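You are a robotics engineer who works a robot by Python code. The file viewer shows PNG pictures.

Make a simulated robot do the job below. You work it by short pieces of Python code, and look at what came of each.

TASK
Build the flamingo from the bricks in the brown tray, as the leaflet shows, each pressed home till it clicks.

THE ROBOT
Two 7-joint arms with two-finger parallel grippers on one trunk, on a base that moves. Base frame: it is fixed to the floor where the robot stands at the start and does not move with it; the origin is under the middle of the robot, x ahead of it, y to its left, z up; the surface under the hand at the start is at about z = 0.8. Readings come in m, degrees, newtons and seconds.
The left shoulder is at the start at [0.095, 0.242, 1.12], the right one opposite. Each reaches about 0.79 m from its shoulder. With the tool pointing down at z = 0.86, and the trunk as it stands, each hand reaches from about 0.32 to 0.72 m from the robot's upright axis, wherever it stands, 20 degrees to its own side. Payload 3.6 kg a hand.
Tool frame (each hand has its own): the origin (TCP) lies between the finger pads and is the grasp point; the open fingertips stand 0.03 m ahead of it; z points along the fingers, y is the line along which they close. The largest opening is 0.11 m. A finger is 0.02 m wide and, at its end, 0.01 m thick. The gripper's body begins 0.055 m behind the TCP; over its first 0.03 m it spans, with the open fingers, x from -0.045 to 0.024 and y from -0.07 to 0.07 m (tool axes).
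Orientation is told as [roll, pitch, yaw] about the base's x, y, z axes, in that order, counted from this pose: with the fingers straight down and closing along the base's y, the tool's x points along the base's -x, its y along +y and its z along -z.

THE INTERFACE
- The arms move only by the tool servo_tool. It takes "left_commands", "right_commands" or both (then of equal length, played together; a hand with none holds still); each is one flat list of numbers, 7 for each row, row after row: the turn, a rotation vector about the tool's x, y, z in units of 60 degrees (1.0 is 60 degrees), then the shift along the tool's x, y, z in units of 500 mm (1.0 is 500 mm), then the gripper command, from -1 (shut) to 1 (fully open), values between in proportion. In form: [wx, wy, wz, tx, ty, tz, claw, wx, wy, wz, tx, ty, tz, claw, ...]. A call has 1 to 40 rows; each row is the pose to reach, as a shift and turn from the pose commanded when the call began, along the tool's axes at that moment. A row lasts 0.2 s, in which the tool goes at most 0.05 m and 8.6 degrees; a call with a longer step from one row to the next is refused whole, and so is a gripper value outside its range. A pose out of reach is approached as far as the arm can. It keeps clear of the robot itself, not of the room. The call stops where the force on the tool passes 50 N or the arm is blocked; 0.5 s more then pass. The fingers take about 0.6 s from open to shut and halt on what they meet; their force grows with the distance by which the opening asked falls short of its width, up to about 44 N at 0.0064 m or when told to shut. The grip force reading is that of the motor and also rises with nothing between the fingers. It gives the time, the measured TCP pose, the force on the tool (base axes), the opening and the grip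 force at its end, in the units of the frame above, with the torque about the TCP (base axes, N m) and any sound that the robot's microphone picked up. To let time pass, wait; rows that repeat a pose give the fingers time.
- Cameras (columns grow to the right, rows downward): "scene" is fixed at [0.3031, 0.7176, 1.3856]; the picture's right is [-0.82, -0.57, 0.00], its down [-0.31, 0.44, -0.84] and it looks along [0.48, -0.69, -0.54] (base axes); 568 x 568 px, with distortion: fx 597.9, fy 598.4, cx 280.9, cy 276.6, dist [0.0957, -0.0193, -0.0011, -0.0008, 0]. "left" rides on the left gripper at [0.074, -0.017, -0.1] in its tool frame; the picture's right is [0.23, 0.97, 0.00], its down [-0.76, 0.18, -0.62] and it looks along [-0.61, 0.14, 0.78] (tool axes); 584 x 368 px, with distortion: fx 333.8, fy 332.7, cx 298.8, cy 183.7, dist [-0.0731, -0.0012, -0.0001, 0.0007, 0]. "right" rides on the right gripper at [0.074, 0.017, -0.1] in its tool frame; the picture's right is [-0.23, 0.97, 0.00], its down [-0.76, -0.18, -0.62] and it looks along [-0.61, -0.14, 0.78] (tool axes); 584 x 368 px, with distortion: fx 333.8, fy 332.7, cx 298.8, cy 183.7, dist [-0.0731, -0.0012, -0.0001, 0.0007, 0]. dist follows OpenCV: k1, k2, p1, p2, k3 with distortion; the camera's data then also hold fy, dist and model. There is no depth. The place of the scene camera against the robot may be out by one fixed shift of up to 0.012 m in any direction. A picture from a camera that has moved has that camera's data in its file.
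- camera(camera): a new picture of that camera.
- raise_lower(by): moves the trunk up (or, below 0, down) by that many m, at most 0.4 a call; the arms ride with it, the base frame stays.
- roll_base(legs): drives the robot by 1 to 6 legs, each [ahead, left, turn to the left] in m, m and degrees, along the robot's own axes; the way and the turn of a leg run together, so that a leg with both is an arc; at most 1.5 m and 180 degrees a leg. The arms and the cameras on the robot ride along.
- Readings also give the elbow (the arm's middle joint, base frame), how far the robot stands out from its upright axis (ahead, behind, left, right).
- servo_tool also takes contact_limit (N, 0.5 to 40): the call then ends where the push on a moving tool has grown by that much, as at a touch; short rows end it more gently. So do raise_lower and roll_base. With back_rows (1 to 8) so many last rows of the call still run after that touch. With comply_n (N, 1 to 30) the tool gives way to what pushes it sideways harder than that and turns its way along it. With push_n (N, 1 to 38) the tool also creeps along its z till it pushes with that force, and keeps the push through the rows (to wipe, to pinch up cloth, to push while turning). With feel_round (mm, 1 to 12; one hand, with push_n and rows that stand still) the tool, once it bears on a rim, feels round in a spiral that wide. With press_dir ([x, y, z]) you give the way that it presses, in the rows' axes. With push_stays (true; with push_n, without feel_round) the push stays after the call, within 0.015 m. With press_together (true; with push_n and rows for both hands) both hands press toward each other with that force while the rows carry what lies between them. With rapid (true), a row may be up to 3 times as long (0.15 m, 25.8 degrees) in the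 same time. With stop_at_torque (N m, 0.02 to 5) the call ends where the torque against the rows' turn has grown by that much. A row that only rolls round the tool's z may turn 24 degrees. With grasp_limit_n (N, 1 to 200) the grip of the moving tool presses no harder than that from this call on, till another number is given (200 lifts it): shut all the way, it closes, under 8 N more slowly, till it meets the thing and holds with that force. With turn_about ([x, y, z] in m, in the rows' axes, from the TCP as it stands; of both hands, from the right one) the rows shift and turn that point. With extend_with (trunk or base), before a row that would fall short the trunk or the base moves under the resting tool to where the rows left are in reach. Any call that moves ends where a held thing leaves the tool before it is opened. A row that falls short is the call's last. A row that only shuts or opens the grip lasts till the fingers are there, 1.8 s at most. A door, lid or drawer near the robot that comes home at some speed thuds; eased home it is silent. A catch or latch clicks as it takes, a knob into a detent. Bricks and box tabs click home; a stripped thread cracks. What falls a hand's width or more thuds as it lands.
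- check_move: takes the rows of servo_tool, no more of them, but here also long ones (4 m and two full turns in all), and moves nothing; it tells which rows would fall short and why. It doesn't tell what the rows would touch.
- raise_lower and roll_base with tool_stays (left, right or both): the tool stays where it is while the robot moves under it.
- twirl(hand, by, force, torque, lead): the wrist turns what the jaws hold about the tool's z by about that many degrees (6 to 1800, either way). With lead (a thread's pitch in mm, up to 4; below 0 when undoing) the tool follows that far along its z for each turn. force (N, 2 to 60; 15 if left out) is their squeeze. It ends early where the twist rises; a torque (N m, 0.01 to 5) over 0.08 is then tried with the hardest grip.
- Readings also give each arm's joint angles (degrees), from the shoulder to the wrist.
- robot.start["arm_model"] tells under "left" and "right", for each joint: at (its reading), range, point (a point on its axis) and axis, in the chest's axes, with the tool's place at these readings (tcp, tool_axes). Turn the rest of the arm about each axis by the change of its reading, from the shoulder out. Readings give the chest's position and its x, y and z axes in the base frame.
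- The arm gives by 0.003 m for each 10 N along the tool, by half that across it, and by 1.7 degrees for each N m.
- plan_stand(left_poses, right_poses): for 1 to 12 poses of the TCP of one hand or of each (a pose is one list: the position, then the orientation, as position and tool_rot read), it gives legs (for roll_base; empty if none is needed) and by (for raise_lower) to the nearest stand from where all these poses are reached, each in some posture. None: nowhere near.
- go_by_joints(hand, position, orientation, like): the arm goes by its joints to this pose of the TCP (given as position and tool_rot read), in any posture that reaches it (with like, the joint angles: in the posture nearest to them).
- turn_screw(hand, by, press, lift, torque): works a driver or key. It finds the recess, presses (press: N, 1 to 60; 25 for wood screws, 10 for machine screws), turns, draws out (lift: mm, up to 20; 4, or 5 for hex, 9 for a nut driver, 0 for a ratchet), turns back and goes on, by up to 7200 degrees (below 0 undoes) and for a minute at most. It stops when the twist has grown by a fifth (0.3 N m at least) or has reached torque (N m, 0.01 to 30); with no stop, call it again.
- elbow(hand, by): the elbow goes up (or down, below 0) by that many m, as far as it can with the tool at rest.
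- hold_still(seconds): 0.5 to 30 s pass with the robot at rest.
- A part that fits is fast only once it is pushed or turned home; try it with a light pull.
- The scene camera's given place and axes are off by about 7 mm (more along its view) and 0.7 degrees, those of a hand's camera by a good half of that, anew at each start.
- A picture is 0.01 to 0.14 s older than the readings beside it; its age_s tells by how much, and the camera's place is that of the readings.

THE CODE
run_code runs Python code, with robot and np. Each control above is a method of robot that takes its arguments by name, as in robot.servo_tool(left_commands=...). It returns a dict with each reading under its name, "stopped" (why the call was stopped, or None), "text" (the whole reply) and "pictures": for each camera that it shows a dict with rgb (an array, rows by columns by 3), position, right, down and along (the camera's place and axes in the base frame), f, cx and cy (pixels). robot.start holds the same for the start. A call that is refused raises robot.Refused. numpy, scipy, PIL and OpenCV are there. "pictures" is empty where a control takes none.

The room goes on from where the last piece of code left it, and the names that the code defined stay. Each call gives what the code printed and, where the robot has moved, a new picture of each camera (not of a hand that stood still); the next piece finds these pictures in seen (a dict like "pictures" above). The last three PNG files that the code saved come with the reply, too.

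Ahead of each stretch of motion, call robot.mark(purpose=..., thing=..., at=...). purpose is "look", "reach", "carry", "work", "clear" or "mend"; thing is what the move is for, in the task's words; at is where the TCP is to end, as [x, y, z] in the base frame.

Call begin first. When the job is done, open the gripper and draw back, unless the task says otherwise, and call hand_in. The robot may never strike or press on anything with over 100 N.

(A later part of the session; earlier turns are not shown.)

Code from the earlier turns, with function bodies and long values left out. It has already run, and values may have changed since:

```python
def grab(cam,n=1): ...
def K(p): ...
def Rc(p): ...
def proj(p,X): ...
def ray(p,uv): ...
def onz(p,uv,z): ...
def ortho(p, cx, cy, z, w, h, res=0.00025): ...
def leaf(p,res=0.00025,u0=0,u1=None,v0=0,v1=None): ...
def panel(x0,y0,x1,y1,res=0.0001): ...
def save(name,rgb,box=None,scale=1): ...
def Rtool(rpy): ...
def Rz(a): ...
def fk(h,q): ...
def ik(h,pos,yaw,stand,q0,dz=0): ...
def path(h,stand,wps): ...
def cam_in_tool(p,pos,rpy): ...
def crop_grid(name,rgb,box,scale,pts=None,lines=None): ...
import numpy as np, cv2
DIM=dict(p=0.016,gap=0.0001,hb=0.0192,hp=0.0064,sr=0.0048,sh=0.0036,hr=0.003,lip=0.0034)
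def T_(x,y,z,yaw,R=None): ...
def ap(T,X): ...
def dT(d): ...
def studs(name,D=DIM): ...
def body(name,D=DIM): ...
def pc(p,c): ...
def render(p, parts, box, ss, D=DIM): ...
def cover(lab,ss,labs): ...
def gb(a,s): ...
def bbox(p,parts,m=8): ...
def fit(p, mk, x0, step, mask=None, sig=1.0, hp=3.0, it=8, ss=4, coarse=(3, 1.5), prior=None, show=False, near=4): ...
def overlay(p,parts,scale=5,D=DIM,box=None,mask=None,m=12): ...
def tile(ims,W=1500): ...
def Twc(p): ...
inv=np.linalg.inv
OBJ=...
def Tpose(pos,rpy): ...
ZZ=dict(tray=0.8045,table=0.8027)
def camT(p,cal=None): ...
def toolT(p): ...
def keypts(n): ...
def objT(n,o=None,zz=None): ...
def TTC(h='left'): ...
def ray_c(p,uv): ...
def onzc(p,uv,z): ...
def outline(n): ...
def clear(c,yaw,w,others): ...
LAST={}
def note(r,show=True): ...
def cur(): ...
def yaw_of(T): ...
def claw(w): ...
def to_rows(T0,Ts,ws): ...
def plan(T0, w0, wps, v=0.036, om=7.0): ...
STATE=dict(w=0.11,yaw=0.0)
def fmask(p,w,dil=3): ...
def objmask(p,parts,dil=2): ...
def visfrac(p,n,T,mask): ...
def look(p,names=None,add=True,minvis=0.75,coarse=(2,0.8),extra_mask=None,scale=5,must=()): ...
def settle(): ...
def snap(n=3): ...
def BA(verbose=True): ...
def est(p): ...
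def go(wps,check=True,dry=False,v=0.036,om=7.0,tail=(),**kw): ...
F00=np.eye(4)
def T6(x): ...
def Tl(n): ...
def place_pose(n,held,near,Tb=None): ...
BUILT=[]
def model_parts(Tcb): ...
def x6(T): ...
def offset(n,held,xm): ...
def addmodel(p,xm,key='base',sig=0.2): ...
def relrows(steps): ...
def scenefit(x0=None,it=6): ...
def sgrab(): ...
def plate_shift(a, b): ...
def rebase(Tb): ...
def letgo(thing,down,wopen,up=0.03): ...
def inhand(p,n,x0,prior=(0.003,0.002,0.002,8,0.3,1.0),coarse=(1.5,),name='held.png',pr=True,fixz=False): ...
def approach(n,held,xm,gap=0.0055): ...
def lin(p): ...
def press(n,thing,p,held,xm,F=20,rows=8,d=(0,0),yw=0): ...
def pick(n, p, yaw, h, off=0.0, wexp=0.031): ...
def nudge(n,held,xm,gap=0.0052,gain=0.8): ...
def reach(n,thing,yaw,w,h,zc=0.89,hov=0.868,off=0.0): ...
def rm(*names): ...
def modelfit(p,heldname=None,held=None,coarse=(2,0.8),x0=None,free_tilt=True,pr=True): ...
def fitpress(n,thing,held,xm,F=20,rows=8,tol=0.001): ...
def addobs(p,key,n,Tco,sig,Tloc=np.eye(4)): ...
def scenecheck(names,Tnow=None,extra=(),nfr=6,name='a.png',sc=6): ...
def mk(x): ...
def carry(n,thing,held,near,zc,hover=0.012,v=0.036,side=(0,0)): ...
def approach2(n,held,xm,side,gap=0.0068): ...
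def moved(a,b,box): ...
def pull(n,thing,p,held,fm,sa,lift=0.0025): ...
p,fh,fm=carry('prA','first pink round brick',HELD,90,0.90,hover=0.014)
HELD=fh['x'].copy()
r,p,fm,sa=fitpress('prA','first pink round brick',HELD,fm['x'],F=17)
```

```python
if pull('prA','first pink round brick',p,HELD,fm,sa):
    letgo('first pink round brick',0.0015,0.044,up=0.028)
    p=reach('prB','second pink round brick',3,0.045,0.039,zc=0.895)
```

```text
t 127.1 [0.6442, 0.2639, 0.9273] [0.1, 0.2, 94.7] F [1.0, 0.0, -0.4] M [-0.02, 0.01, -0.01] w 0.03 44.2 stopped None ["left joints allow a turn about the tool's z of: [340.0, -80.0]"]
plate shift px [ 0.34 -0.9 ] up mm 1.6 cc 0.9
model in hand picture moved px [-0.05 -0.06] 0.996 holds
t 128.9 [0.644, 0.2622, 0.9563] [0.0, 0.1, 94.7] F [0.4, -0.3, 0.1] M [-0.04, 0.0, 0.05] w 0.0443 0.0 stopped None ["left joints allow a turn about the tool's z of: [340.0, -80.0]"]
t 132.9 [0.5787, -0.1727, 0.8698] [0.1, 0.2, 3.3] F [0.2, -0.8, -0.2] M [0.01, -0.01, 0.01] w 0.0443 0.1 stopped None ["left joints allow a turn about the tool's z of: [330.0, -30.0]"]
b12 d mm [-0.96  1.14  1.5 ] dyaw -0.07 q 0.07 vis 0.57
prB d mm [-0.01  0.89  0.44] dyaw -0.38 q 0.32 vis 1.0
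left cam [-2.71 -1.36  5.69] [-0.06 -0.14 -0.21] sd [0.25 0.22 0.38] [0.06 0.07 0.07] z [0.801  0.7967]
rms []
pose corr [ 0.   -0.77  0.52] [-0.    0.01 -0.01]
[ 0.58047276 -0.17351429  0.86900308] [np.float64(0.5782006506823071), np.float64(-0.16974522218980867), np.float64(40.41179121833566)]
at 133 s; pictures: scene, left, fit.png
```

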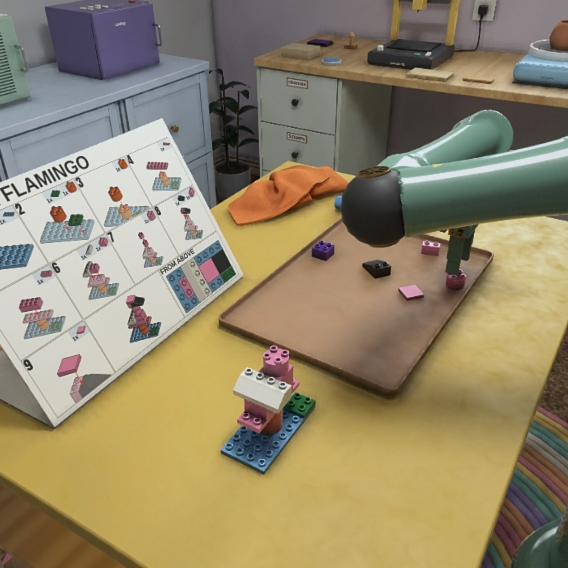

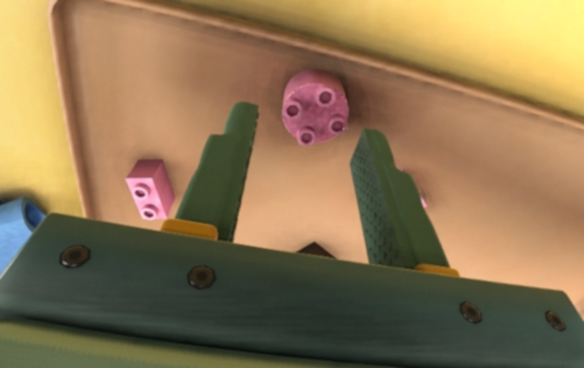

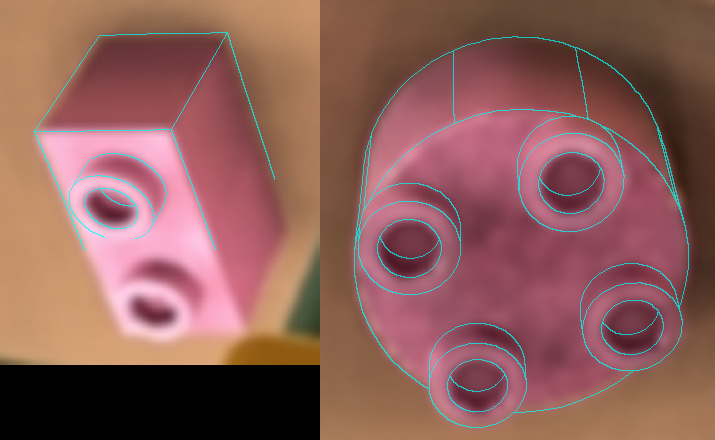

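```python
HELD=pick('prB',p,3,0.039); HELD[2]+=0.0006
p,fh,fm=carry('prB','second pink round brick',HELD,-30,0.90,hover=0.014); inhand(p,'prB',HELD,name=None); rm('fit.png','held.png')
```

```text
t 134.8 [0.5783, -0.1687, 0.8399] [0.3, -0.1, 2.7] F [0.3, 0.4, 1.6] M [0.02, -0.02, -0.01] w 0.0304 44.2 stopped None ["left joints allow a turn about the tool's z of: [310.0, -30.0]"]
height from picture -38.63 from command -39.0
held prB  [  0.95   0.44 -39.24] [37.12 -0.41 -1.25] q 0.53
held prB (z fixed) [  0.31   0.22 -39.  ] [37.21  0.    0.  ] q 0.54
place at [  0.64482879   0.26607895   0.94393579 -32.99539799]
t 138.7 [0.6424, 0.2679, 0.9603] [0.3, 0.0, -32.9] F [-0.3, -0.4, 0.0] M [-0.02, 0.04, 0.01] w 0.0304 43.7 stopped None ["left joints allow a turn about the tool's z of: [210.0, -210.0]"]
held prB (z fixed) [  0.05   0.24 -38.4 ] [37.14  0.    0.  ] q 0.56
model d [ 2.87 -0.63 -0.28] [ 0.11 -0.08  0.42] q 0.48 0.44
target minus held (hand frame) mm [  5.27  -2.76 -14.79] yaw 0.1 tilt held [0. 0.] tilt model [-0.3   0.19]
held prB  [  0.27   0.28 -39.62] [37.09  0.23  1.13] q 0.53
at 139 s; pictures: scene, left, a.png
```

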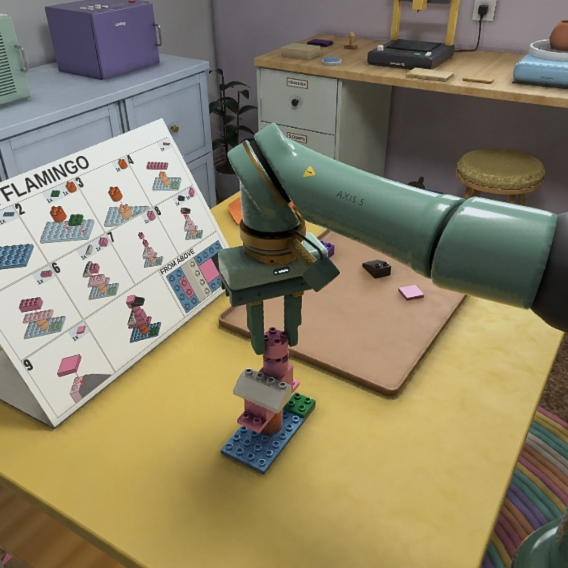

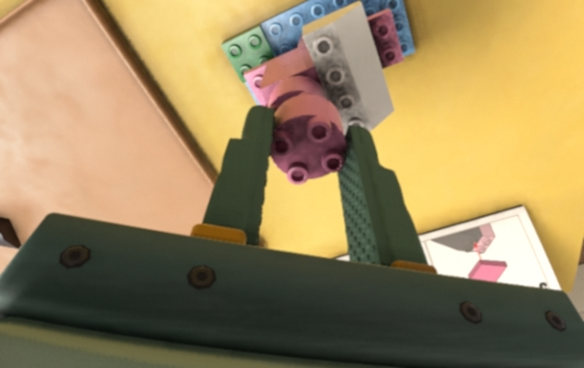

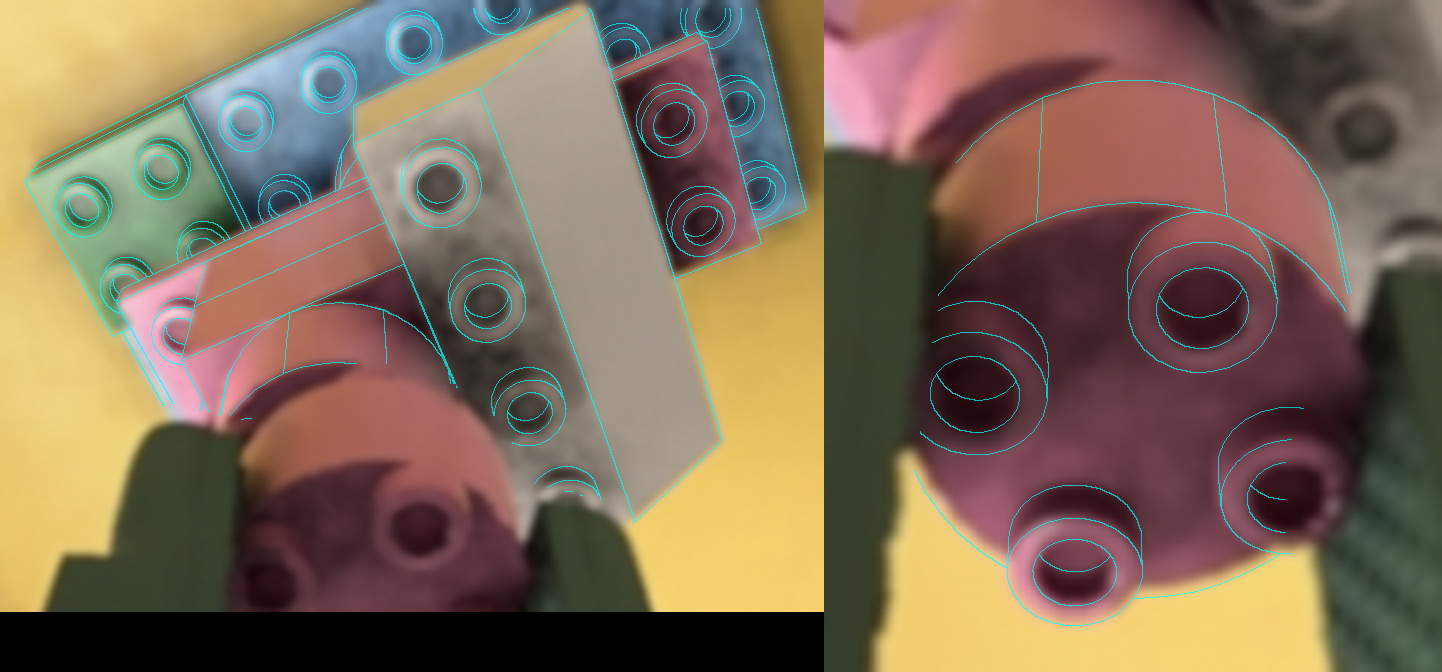

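```python
HELD=fh['x'].copy()
p,fm=approach('prB',HELD,fm['x'],gap=0.007)
f2=modelfit(p,'prB',HELD,x0=fm['x'],coarse=(1.5,0.8)); offset('prB',HELD,f2['x'])
save('a.png',overlay(p,model_parts(inv(TTC())@F00@T6(f2['x'])),7,mask=f2['m'],m=3))
```

```text
target minus held (hand frame) mm [  5.27  -2.76 -14.79] yaw 0.1 tilt held [0. 0.] tilt model [-0.3   0.19]
t 139.4 [0.6452, 0.2625, 0.9525] [0.3, 0.1, -32.9] F [-0.5, -0.9, 0.6] M [0.03, 0.01, -0.02] w 0.0304 44.0 stopped None ["left joints allow a turn about the tool's z of: [210.0, -210.0]"]
model d [-0.51  0.12  0.45] [ 0.18 -0.15  0.45] q 0.5 0.44
target minus held (hand frame) mm [-0.5   0.1  -6.55] yaw 0.18 tilt held [0. 0.] tilt model [-0.27  0.2 ]
model d [ 0.16  0.02 -0.48] [-0.07 -0.16  0.42] q 0.5 0.44
target minus held (hand frame) mm [-0.38  0.17 -7.03] yaw 0.11 tilt held [0. 0.] tilt model [-0.28  0.17]
at 139 s; pictures: scene, left, a.png
```

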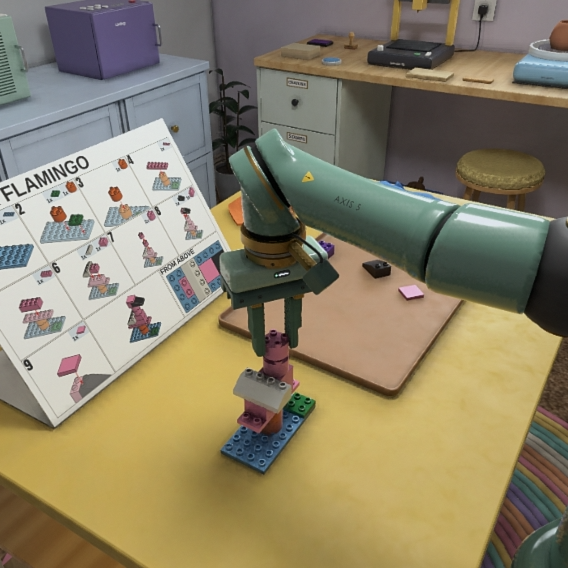

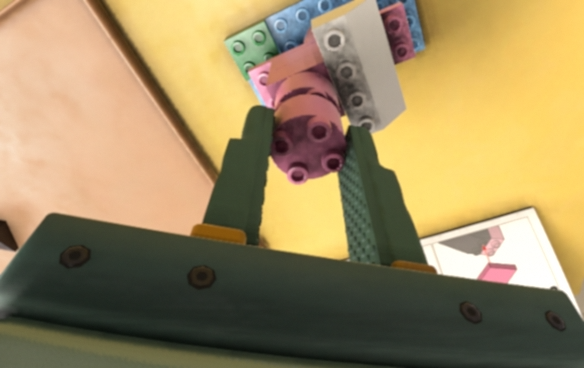

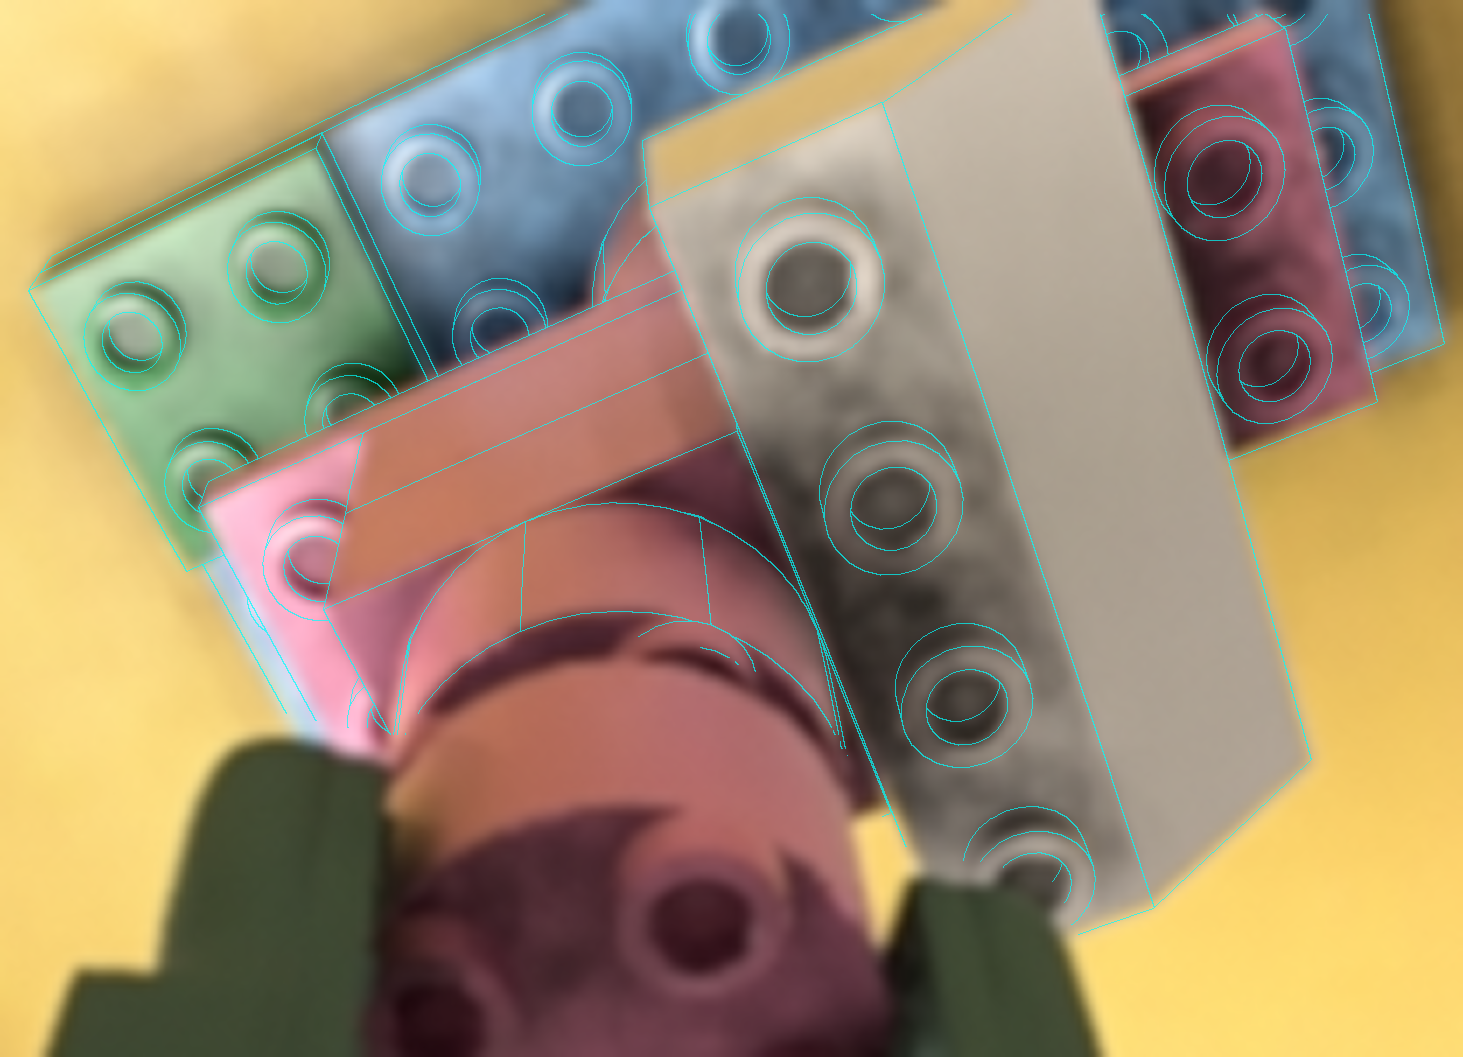

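```python
r,p,fm,sa=press('prB','second pink round brick',p,HELD,f2['x'],17,8,d=(-0.0002,0.0001),yw=0)
```

```text
target minus held (hand frame) mm [-0.38  0.17 -7.03] yaw 0.11 tilt held [0. 0.] tilt model [-0.28  0.17]
t 141.2 [0.6448, 0.2616, 0.9452] [0.6, -0.1, -32.8] F [-0.8, 0.5, 15.9] M [0.05, -0.01, 0.0] w 0.0304 43.8 stopped None ['left_mean force: [0.11, -0.1, 13.51]', "left joints allow a turn about the tool's z of: [210.0, -210.0]", 'heard: click']
held prB (z fixed) [ -0.04   0.25 -38.4 ] [37.06  0.    0.  ] q 0.58
model d [ 0.01 -0.14 -0.68] [-0.38 -0.17  0.45] q 0.51 0.44
target minus held (hand frame) mm [ 0.02  0.28 -0.68] yaw -0.18 tilt held [0. 0.] tilt model [-0.55  0.16]
at 141 s; pictures: scene, left, a.png
```

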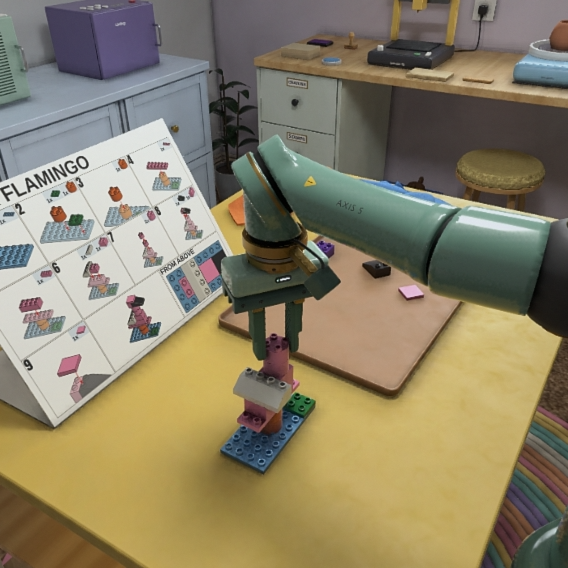

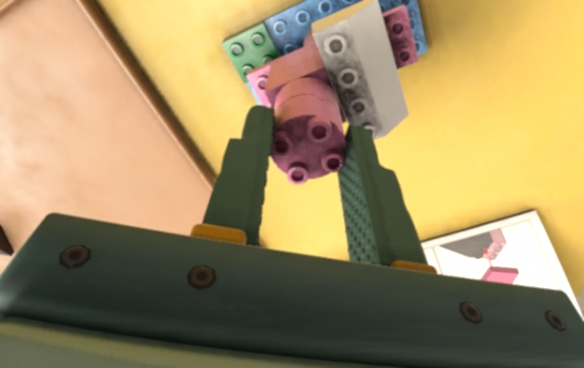

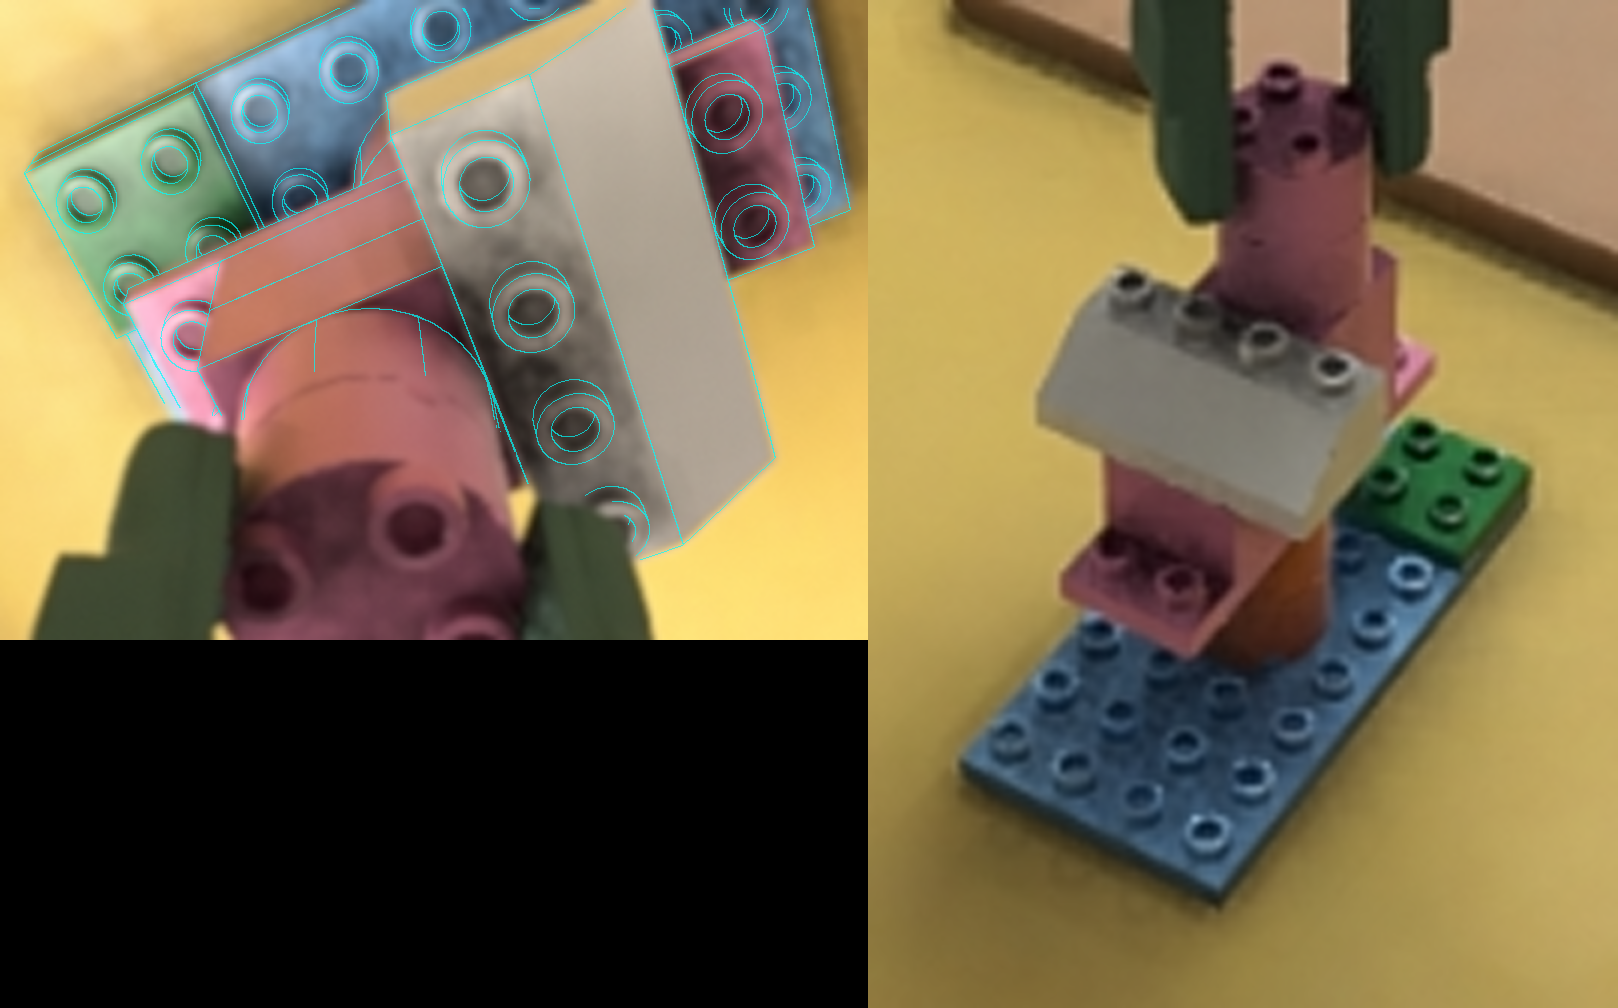

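```python
if pull('prB','second pink round brick',p,HELD,fm,sa):
    letgo('second pink round brick',0.0015,0.044,up=0.028)
    p=reach('b12','pink 1x2 brick',OBJ['b12'][2]-180,0.045,0.038,zc=0.895)
```

```text
t 142.3 [0.6441, 0.2609, 0.9469] [0.3, 0.1, -32.9] F [-0.4, 0.1, -0.9] M [0.01, 0.02, 0.01] w 0.0304 43.6 stopped None ["left joints allow a turn about the tool's z of: [210.0, -210.0]"]
plate shift px [ 0.25 -1.04] up mm 1.86 cc 0.92
model in hand picture moved px [-0.   -0.06] 0.995 holds
t 144.1 [0.6455, 0.2629, 0.9744] [0.3, 0.1, -32.9] F [-0.7, -0.2, 0.4] M [0.04, 0.0, 0.01] w 0.0437 0.1 stopped None ["left joints allow a turn about the tool's z of: [210.0, -210.0]"]
t 148.0 [0.6576, -0.249, 0.8707] [-0.1, -0.2, -72.2] F [0.3, -0.6, 0.0] M [-0.03, 0.0, -0.01] w 0.0447 0.1 stopped None ["left joints allow a turn about the tool's z of: [250.0, -120.0]"]
b12 d mm [ 0.15 -1.86 -0.74] dyaw 0.03 q 0.22 vis 1.0
left cam [-2.73 -1.36  5.64] [-0.06 -0.14 -0.21] sd [0.25 0.22 0.38] [0.06 0.07 0.07] z [0.801  0.7968]
rms []
pose corr [ 1.44  0.44 -0.3 ] [-0.01  0.01  0.  ]
[ 0.6578265  -0.2469295   0.87046644] [np.float64(0.6576661544456239), np.float64(-0.24751858478032301), np.float64(107.60769336966099)]
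at 148 s; pictures: scene, left, fit.png
```

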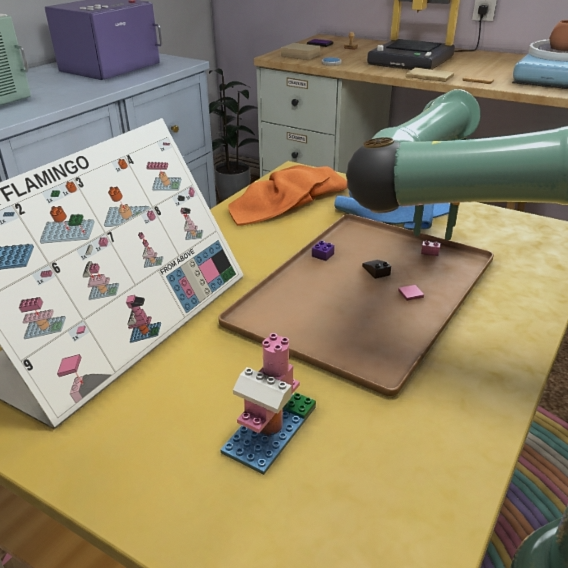

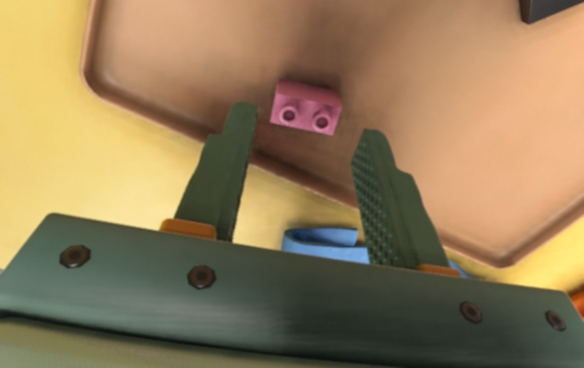

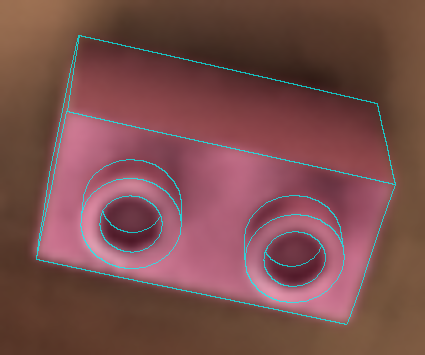

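```python
HELD=pick('b12',p,OBJ['b12'][2]-180,0.038); HELD[2]+=0.0005
p,fh,fm=carry('b12','pink 1x2 brick',HELD,-86,0.905,hover=0.015); inhand(p,'b12',HELD,name=None); rm('fit.png','held.png')
```

```text
t 149.9 [0.6571, -0.2466, 0.8394] [-0.2, 0.3, -72.3] F [-0.3, 0.1, 0.2] M [0.0, -0.03, 0.03] w 0.0303 44.2 stopped None ["left joints allow a turn about the tool's z of: [230.0, -120.0]"]
height from picture -37.37 from command -38.0
held b12  [ -0.63  -0.35 -35.23] [179.14   0.78  -1.25] q 0.21
held b12 (z fixed) [  1.71   0.4  -38.  ] [179.65   0.     0.  ] q 0.24
place at [  0.64580732   0.27233943   0.96225338 -85.77775333]
t 154.5 [0.644, 0.2722, 0.9791] [0.0, 0.3, -85.5] F [-0.5, 0.4, 0.8] M [0.03, 0.0, 0.03] w 0.0304 44.1 stopped None ["left joints allow a turn about the tool's z of: [160.0, -260.0]"]
held b12 (z fixed) [  1.34   0.37 -37.5 ] [179.89   0.     0.  ] q 0.61
model d [ 1.85 -2.35 -0.98] [ 0.07 -0.02  0.34] q 0.39 0.34
target minus held (hand frame) mm [  1.13   0.74 -15.84] yaw -0.21 tilt held [0. 0.] tilt model [-0.02  0.18]
held b12  [ -0.1    0.04 -34.99] [179.52  -0.08   0.17] q 0.6
at 155 s; pictures: scene, left, a.png
```

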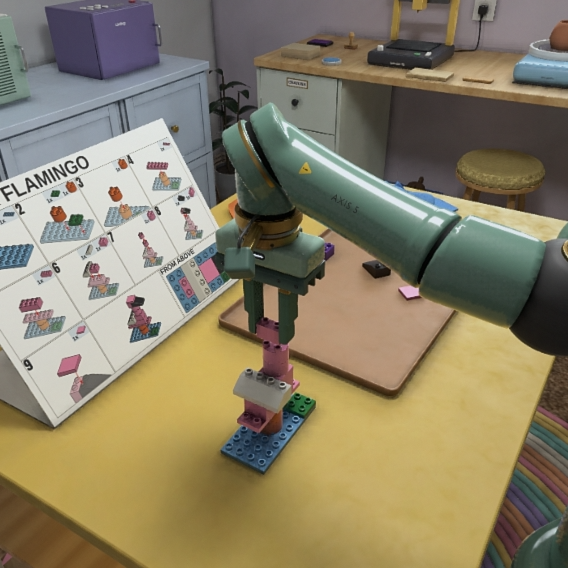

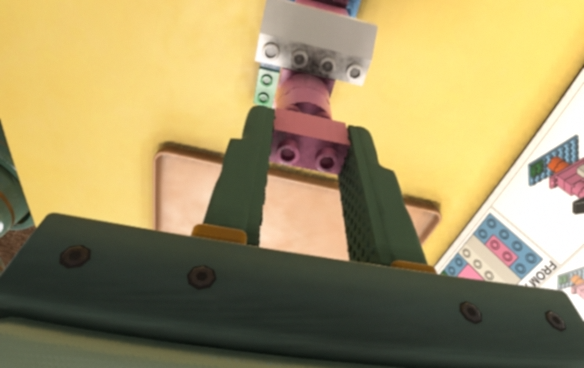

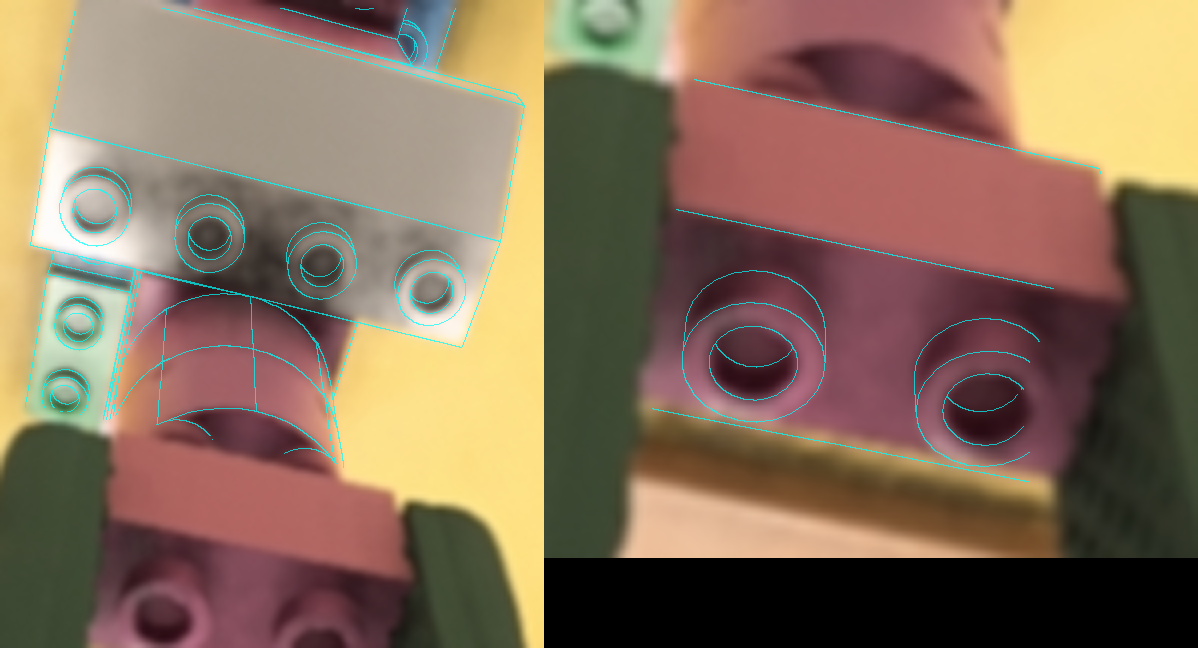

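```python
def scenerel(n,p,held,xm,nfr=6,name='b.png'):
    s=grab('scene',nfr); s['cam']='scene'; s.pop('ims'); Cs=inv(camT(s)); w=LAST['left_grip_width']
    Tbh=inv(T6(xm))   # hand frame in the model's frame
    camh=(inv(F00)@TTC())[:3,3]; los=held[:3]+[0,0,0.012]-camh; los=los/-los[2]
    Cb=lambda x:Cs@T_(x[0],x[1],ZZ['table'],x[2])
    def mk(x):
        h=held.copy(); h[:3]=h[:3]+los*x[3]
        return model_parts(Cb(x))+[(n,Cb(x)@Tbh@T6(h))],DIM
    x=np.r_[OBJ['base'],0.0]
    for k in range(2):
        Th=Cb(x)@Tbh@F00; m=np.zeros((568,568),np.uint8)
        def hull(xs,ys,zs): cv2.fillConvexPoly(m,cv2.convexHull(np.round(pc(s,ap(Th,[[a,b,c] for a in xs for b in ys for c in zs]))).astype(np.int32)),1)
        eye=inv(Th)[:3,3]
        for sg in(-1,1):
            hull([-0.0105,0.0105],[sg*w/2,sg*(w/2+0.012)],[0.032,-0.06])
            if sg*eye[1]<0:
                far=np.zeros_like(m); far[:]=m; m[:]=0
        # near finger stays masked, the far one only outside the brick
        m[:]=0; sgn=np.sign(eye[1]); hull([-0.0105,0.0105],[-sgn*w/2,-sgn*(w/2+0.012)],[0.032,-0.06]); m[:]=cv2.dilate(m,np.ones((3,3),np.uint8))
        m[~objmask(s,[mk(x)[0][-1]],0)]=0; far=m.copy(); m[:]=0
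        hull([-0.0105,0.0105],[sgn*w/2,sgn*(w/2+0.012)],[0.032,-0.06]); hull([-0.05,0.03],[-0.075,0.075],[-0.05,-0.25]); hull([0.03,0.10],[-0.045,0.02],[-0.075,-0.14])
        mm=(cv2.dilate(m,np.ones((3,3),np.uint8))|far)==0
        f=fit(s,mk,x,[3e-4,3e-4,0.3,5e-4],mask=mm,sig=0.6,coarse=(1.2,) if k==0 else (),ss=5,it=6); x=f['x']
    h=held.copy(); h[:3]+=los*x[3]
    print('scene: deeper by mm',round(x[3]*1e3,2),'+-',round(f['sd'][3]*1e3,2),'q',round(f['q'],2),'base',x[:3].round(4)); offset(n,h,xm)
    parts=mk(x)[0]; box=bbox(s,parts,6); box[3]=box[1]+90
    if name: save(name,tile([overlay(s,parts,9,mask=mm,box=box),crop_grid(None,s['rgb'],tuple(box),9)],2100))
    return h
HELD=fh['x'].copy(); h=scenerel('b12',p,HELD,fm['x'])
```

```text
scene: deeper by mm -2.65 +- 0.3 q 0.41 base [  0.6451   0.2796 -86.0485]
target minus held (hand frame) mm [  2.72   1.18 -18.49] yaw -0.21 tilt held [0. 0.] tilt model [-0.02  0.18]
at 155 s; pictures: b.png
```

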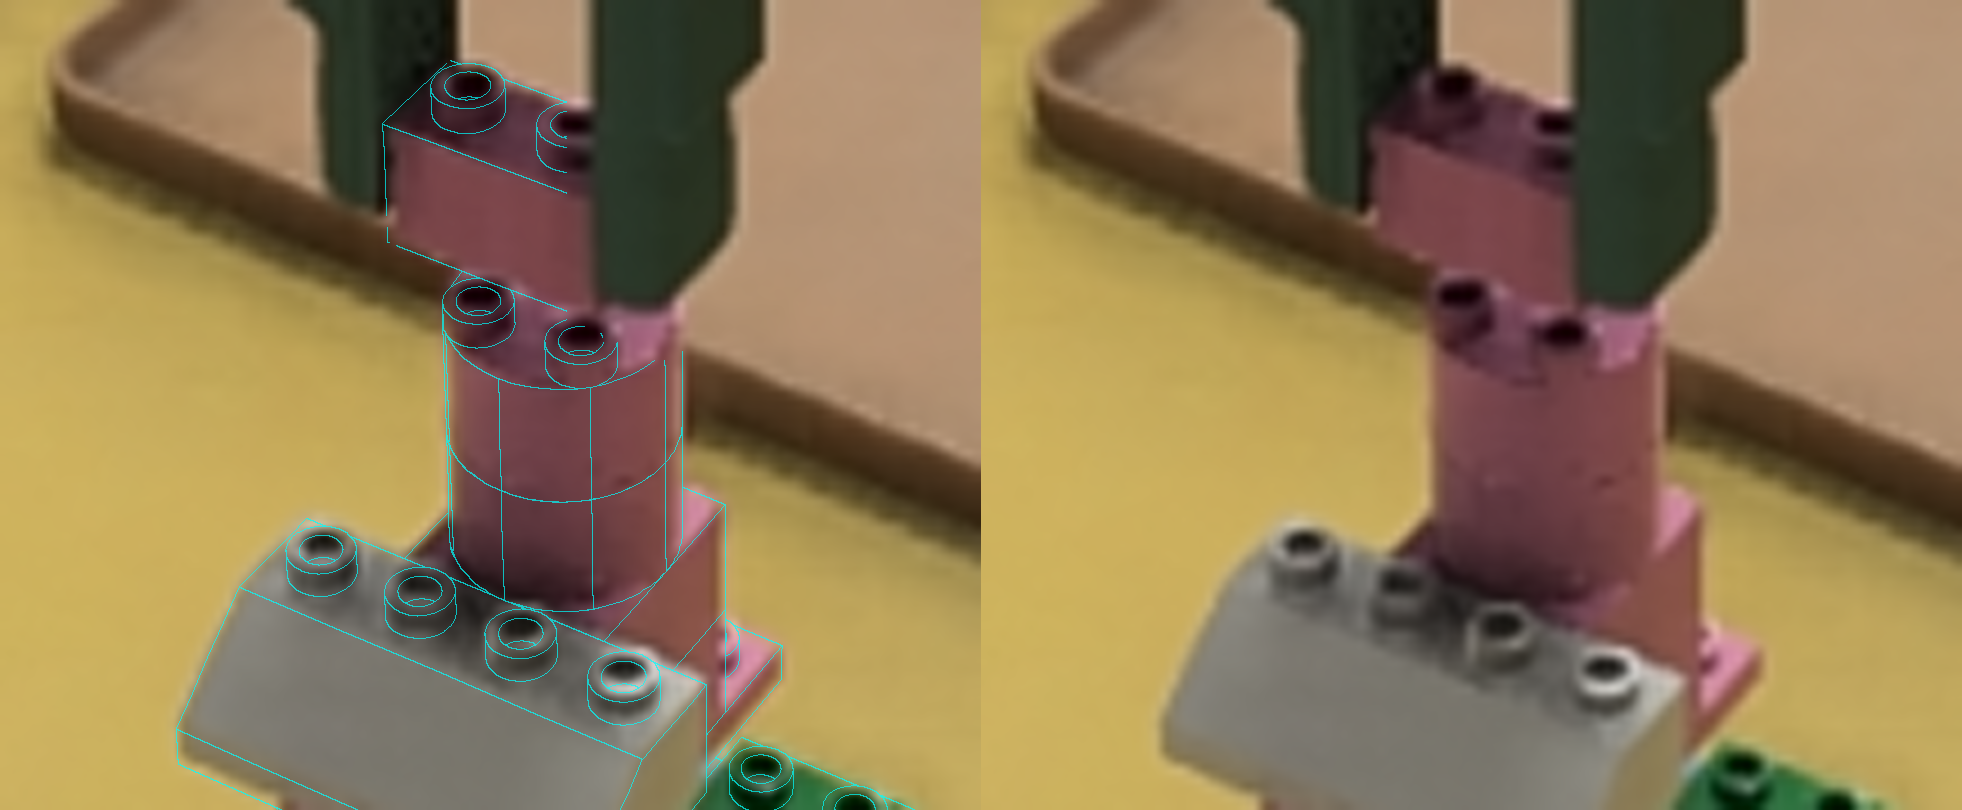

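```python
import inspect
def scenerel(n,p,held,xm,nfr=6,name='b.png',zmin=0.075):
    s=grab('scene',nfr); s['cam']='scene'; s.pop('ims'); Cs=inv(camT(s)); w=LAST['left_grip_width']
    Tbh=inv(T6(xm)); camh=(inv(F00)@TTC())[:3,3]; los=held[:3]+[0,0,0.012]-camh; los=los/-los[2]
    Cb=lambda x:Cs@T_(x[0],x[1],ZZ['table'],x[2])
    def mk(x):
        h=held.copy(); h[:3]=h[:3]+los*x[3]
        return model_parts(Cb(x))+[(n,Cb(x)@Tbh@T6(h))],DIM
    x=np.r_[OBJ['base'],0.0]
    for k in range(2):
        Th=Cb(x)@Tbh@F00; m=np.zeros((568,568),np.uint8)
        def hull(xs,ys,zs): cv2.fillConvexPoly(m,cv2.convexHull(np.round(pc(s,ap(Th,[[a,b,c] for a in xs for b in ys for c in zs]))).astype(np.int32)),1)
        sgn=np.sign(inv(Th)[1,3]); hull([-0.0105,0.0105],[-sgn*w/2,-sgn*(w/2+0.012)],[0.032,-0.06]); m[:]=cv2.dilate(m,np.ones((3,3),np.uint8))
        m[~objmask(s,[mk(x)[0][-1]],0)]=0; far=m.copy(); m[:]=0
        hull([-0.0105,0.0105],[sgn*w/2,sgn*(w/2+0.012)],[0.032,-0.06]); hull([-0.05,0.03],[-0.075,0.075],[-0.05,-0.25]); hull([0.03,0.10],[-0.045,0.02],[-0.075,-0.14])
        mm=(cv2.dilate(m,np.ones((3,3),np.uint8))|far)==0
        vmax=int(pc(s,ap(Cb(x),[[-0.016,-0.016,zmin]]))[0,1]); mm[vmax:]=False
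        f=fit(s,mk,x,[3e-4,3e-4,0.3,5e-4],mask=mm,sig=0.6,coarse=(1.2,) if k==0 else (),ss=5,it=6,prior=[0.005,0.005,0.3,0.005]); x=f['x']
    h=held.copy(); h[:3]+=los*x[3]
    print('scene: deeper by mm',round(x[3]*1e3,2),'+-',round(f['sd'][3]*1e3,2),'q',round(f['q'],2),'base',x[:3].round(4)); offset(n,h,xm)
    parts=mk(x)[0]; box=bbox(s,parts,6); box[3]=box[1]+90
    if name: save(name,overlay(s,parts,9,mask=mm,box=box))
    return h
h=scenerel('b12',p,HELD,fm['x'],zmin=0.085,name=None); h=scenerel('b12',p,HELD,fm['x'],zmin=0.118)
```

```text
scene: deeper by mm -1.47 +- 0.29 q 0.44 base [  0.6455   0.2789 -85.9698]
target minus held (hand frame) mm [  2.01   0.98 -17.31] yaw -0.21 tilt held [0. 0.] tilt model [-0.02  0.18]
scene: deeper by mm -1.56 +- 0.36 q 0.5 base [  0.6452   0.2788 -85.6037]
target minus held (hand frame) mm [  2.06   1.   -17.39] yaw -0.21 tilt held [0. 0.] tilt model [-0.02  0.18]
at 155 s; pictures: b.png
```

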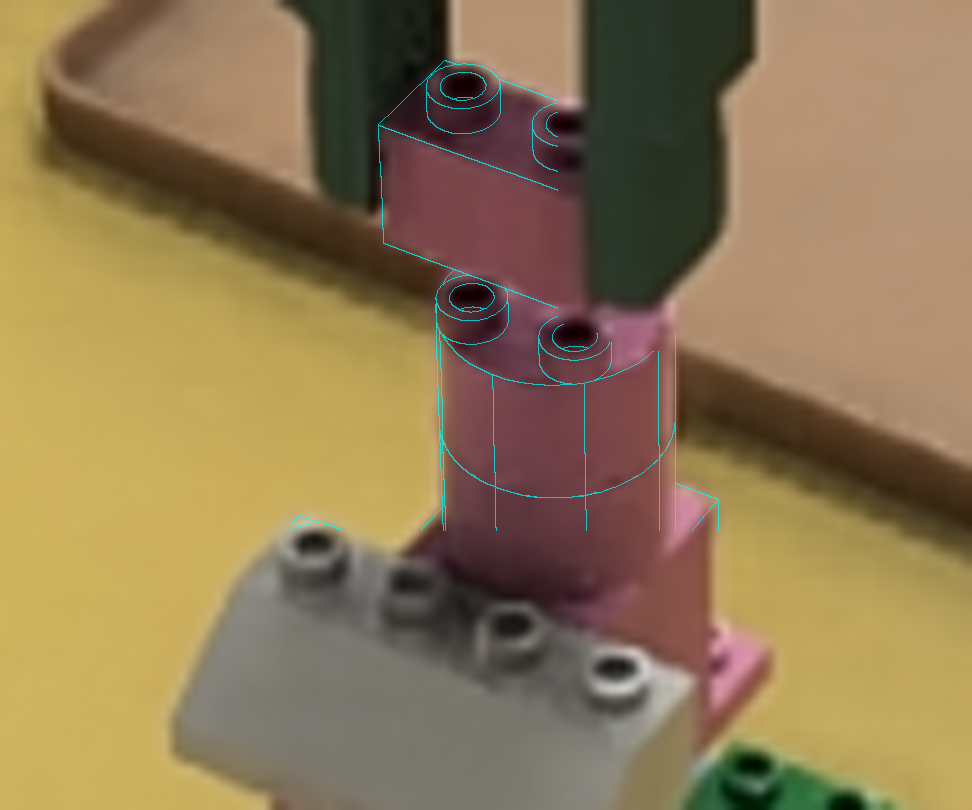

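```python
HELD=h.copy(); HELD[3]=180
r,p,fm,sa=fitpress('b12','pink 1x2 brick',HELD,fm['x'],F=12); rm('b.png')
```

```text
target minus held (hand frame) mm [  2.06   1.   -17.39] yaw -0.32 tilt held [0. 0.] tilt model [-0.02  0.18]
t 155.3 [0.6455, 0.2715, 0.9686] [-0.2, 0.4, -86.2] F [0.8, -0.2, -0.2] M [0.0, 0.01, 0.0] w 0.0304 43.8 stopped None ["left joints allow a turn about the tool's z of: [160.0, -260.0]"]
model d [ 0.02 -0.78 -0.37] [ 0.04 -0.07  0.38] q 0.42 0.35
target minus held (hand frame) mm [-0.14 -1.22 -6.86] yaw 0.04 tilt held [0. 0.] tilt model [0.18 0.1 ]
target minus held (hand frame) mm [-0.14 -1.22 -6.86] yaw 0.04 tilt held [0. 0.] tilt model [0.18 0.1 ]
target minus held (hand frame) mm [-0.14 -1.22 -6.86] yaw 0.04 tilt held [0. 0.] tilt model [0.18 0.1 ]
t 155.8 [0.6444, 0.2705, 0.9662] [-0.2, 0.4, -86.2] F [-0.4, 0.1, 0.3] M [0.01, 0.03, 0.01] w 0.0304 44.5 stopped None ["left joints allow a turn about the tool's z of: [160.0, -260.0]"]
model d [ 0.31  0.03 -0.85] [-0.01 -0.07  0.34] q 0.41 0.36
target minus held (hand frame) mm [ 0.36  0.   -6.06] yaw -0.0 tilt held [0. 0.] tilt model [0.09 0.14]
target minus held (hand frame) mm [ 0.36  0.   -6.06] yaw -0.0 tilt held [0. 0.] tilt model [0.09 0.14]
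t 157.6 [0.6453, 0.2697, 0.9638] [-0.2, 0.5, -86.1] F [-1.0, 1.5, 10.4] M [0.04, 0.09, 0.0] w 0.0304 44.1 stopped None ['left_mean force: [-0.34, 0.64, 9.74]', "left joints allow a turn about the tool's z of: [160.0, -260.0]", 'heard: click']
held b12 (z fixed) [  0.35   0.16 -35.94] [179.87   0.     0.  ] q 0.43
model d [ 0.28  0.51 -2.18] [-0.31 -0.03  0.47] q 0.45 0.35
target minus held (hand frame) mm [ 0.5   0.41 -2.17] yaw -0.19 tilt held [0. 0.] tilt model [0.09 0.05]
at 158 s; pictures: scene, left, a.png
```

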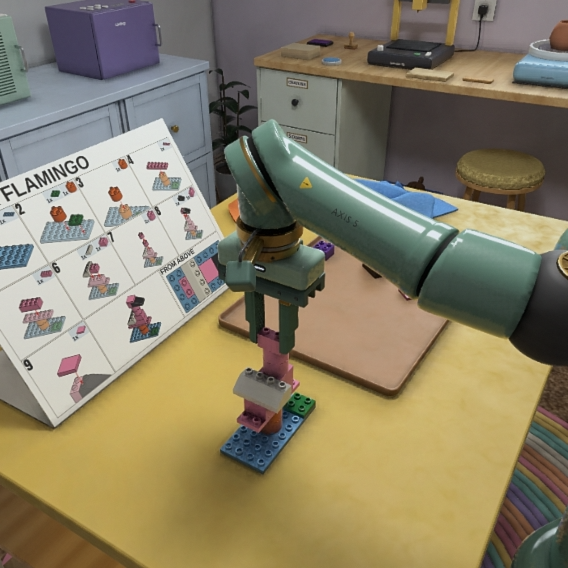

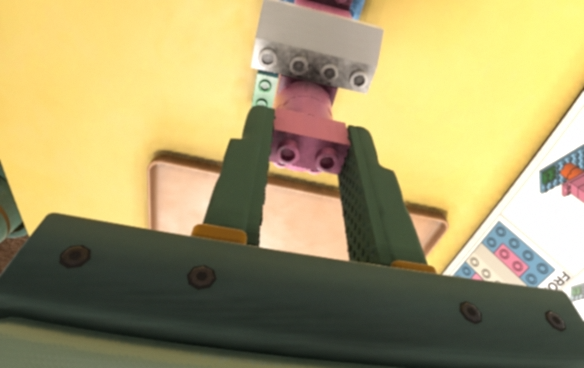

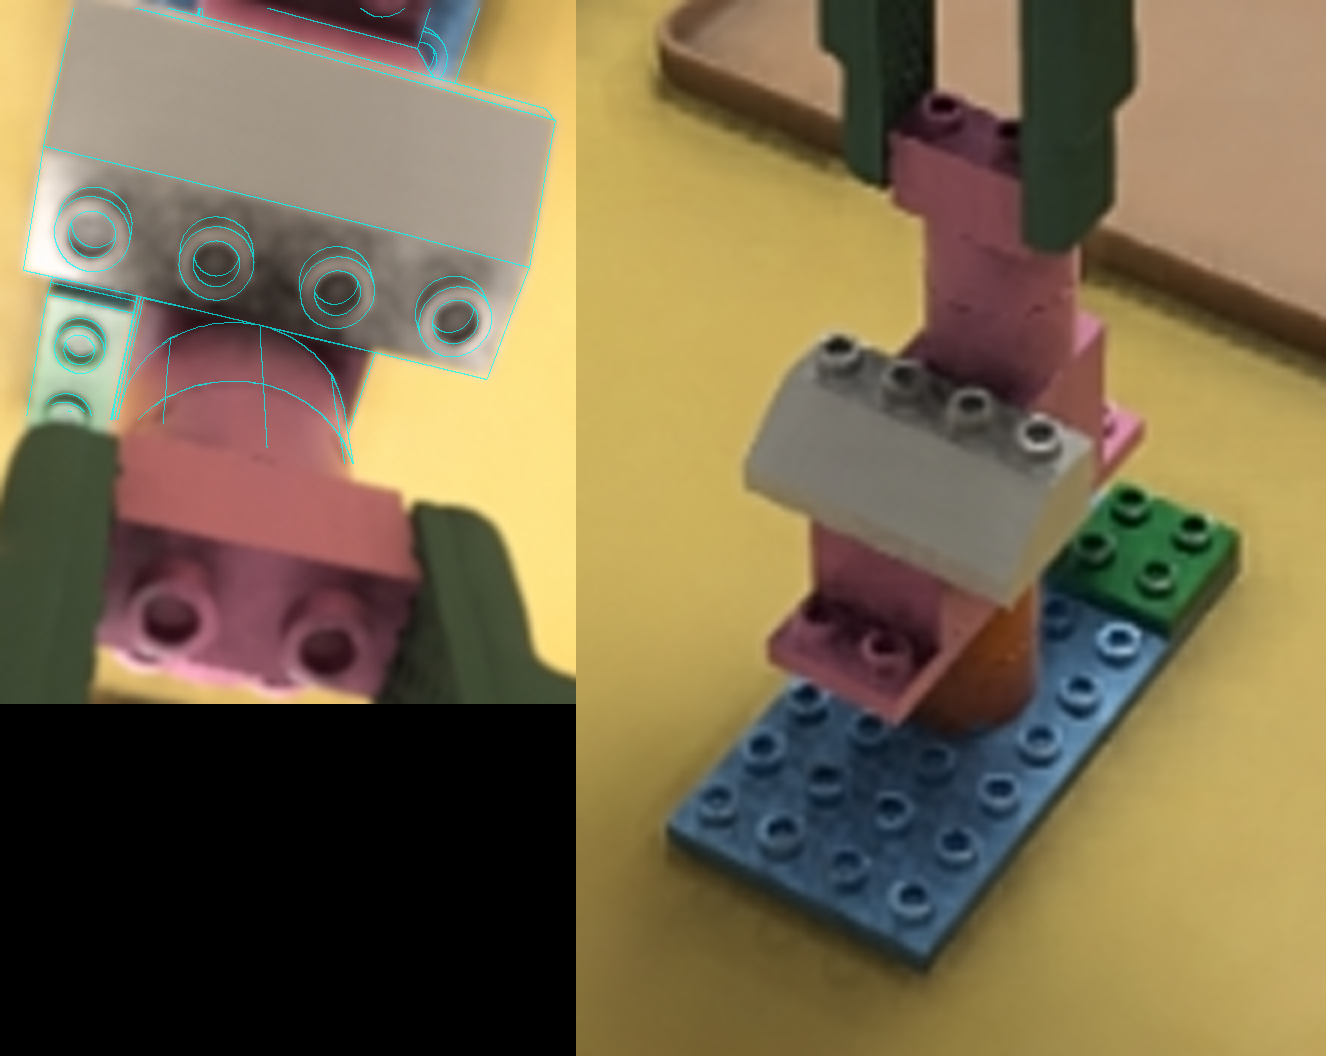

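```python
if pull('b12','pink 1x2 brick',p,HELD,fm,sa):
    letgo('pink 1x2 brick',0.0015,0.044,up=0.028)
    STATE['T'][2,3]-=0.0013
    p=reach('black','black slope',OBJ['black'][2],0.045,0.037,zc=0.895,off=-0.0125)
```

```text
t 158.5 [0.6447, 0.27, 0.9638] [-0.3, 0.3, -86.0] F [-0.3, 0.9, -0.4] M [0.0, -0.01, 0.02] w 0.0304 43.6 stopped None ["left joints allow a turn about the tool's z of: [160.0, -260.0]"]
plate shift px [-0.34 -0.34] up mm 0.61 cc 0.93
model in hand picture moved px [ 0.01 -0.01] 0.997 holds
t 160.4 [0.6442, 0.2707, 0.9908] [-0.2, 0.3, -86.2] F [-0.5, 0.1, -0.2] M [0.03, -0.01, 0.02] w 0.044 0.0 stopped None ["left joints allow a turn about the tool's z of: [160.0, -260.0]"]
t 163.8 [0.7012, -0.1288, 0.8672] [0.4, 0.0, -33.0] F [-0.4, 0.1, 0.5] M [0.01, 0.0, 0.02] w 0.044 0.0 stopped None ["left joints allow a turn about the tool's z of: [250.0, -100.0]"]
black d mm [ 0.48  0.52 -0.73] dyaw 0.97 q 0.38 vis 1.0
left cam [-2.73 -1.36  5.64] [-0.06 -0.14 -0.21] sd [0.25 0.22 0.38] [0.06 0.07 0.07] z [0.801  0.7967]
rms []
pose corr [-0.13 -0.48 -0.16] [ 0.   -0.    0.01]
[ 0.70274393 -0.12859211  0.86671218] [np.float64(0.7121935433259173), np.float64(-0.1349004091700426), np.float64(-32.74969326333621)]
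at 164 s; pictures: scene, left, fit.png
```

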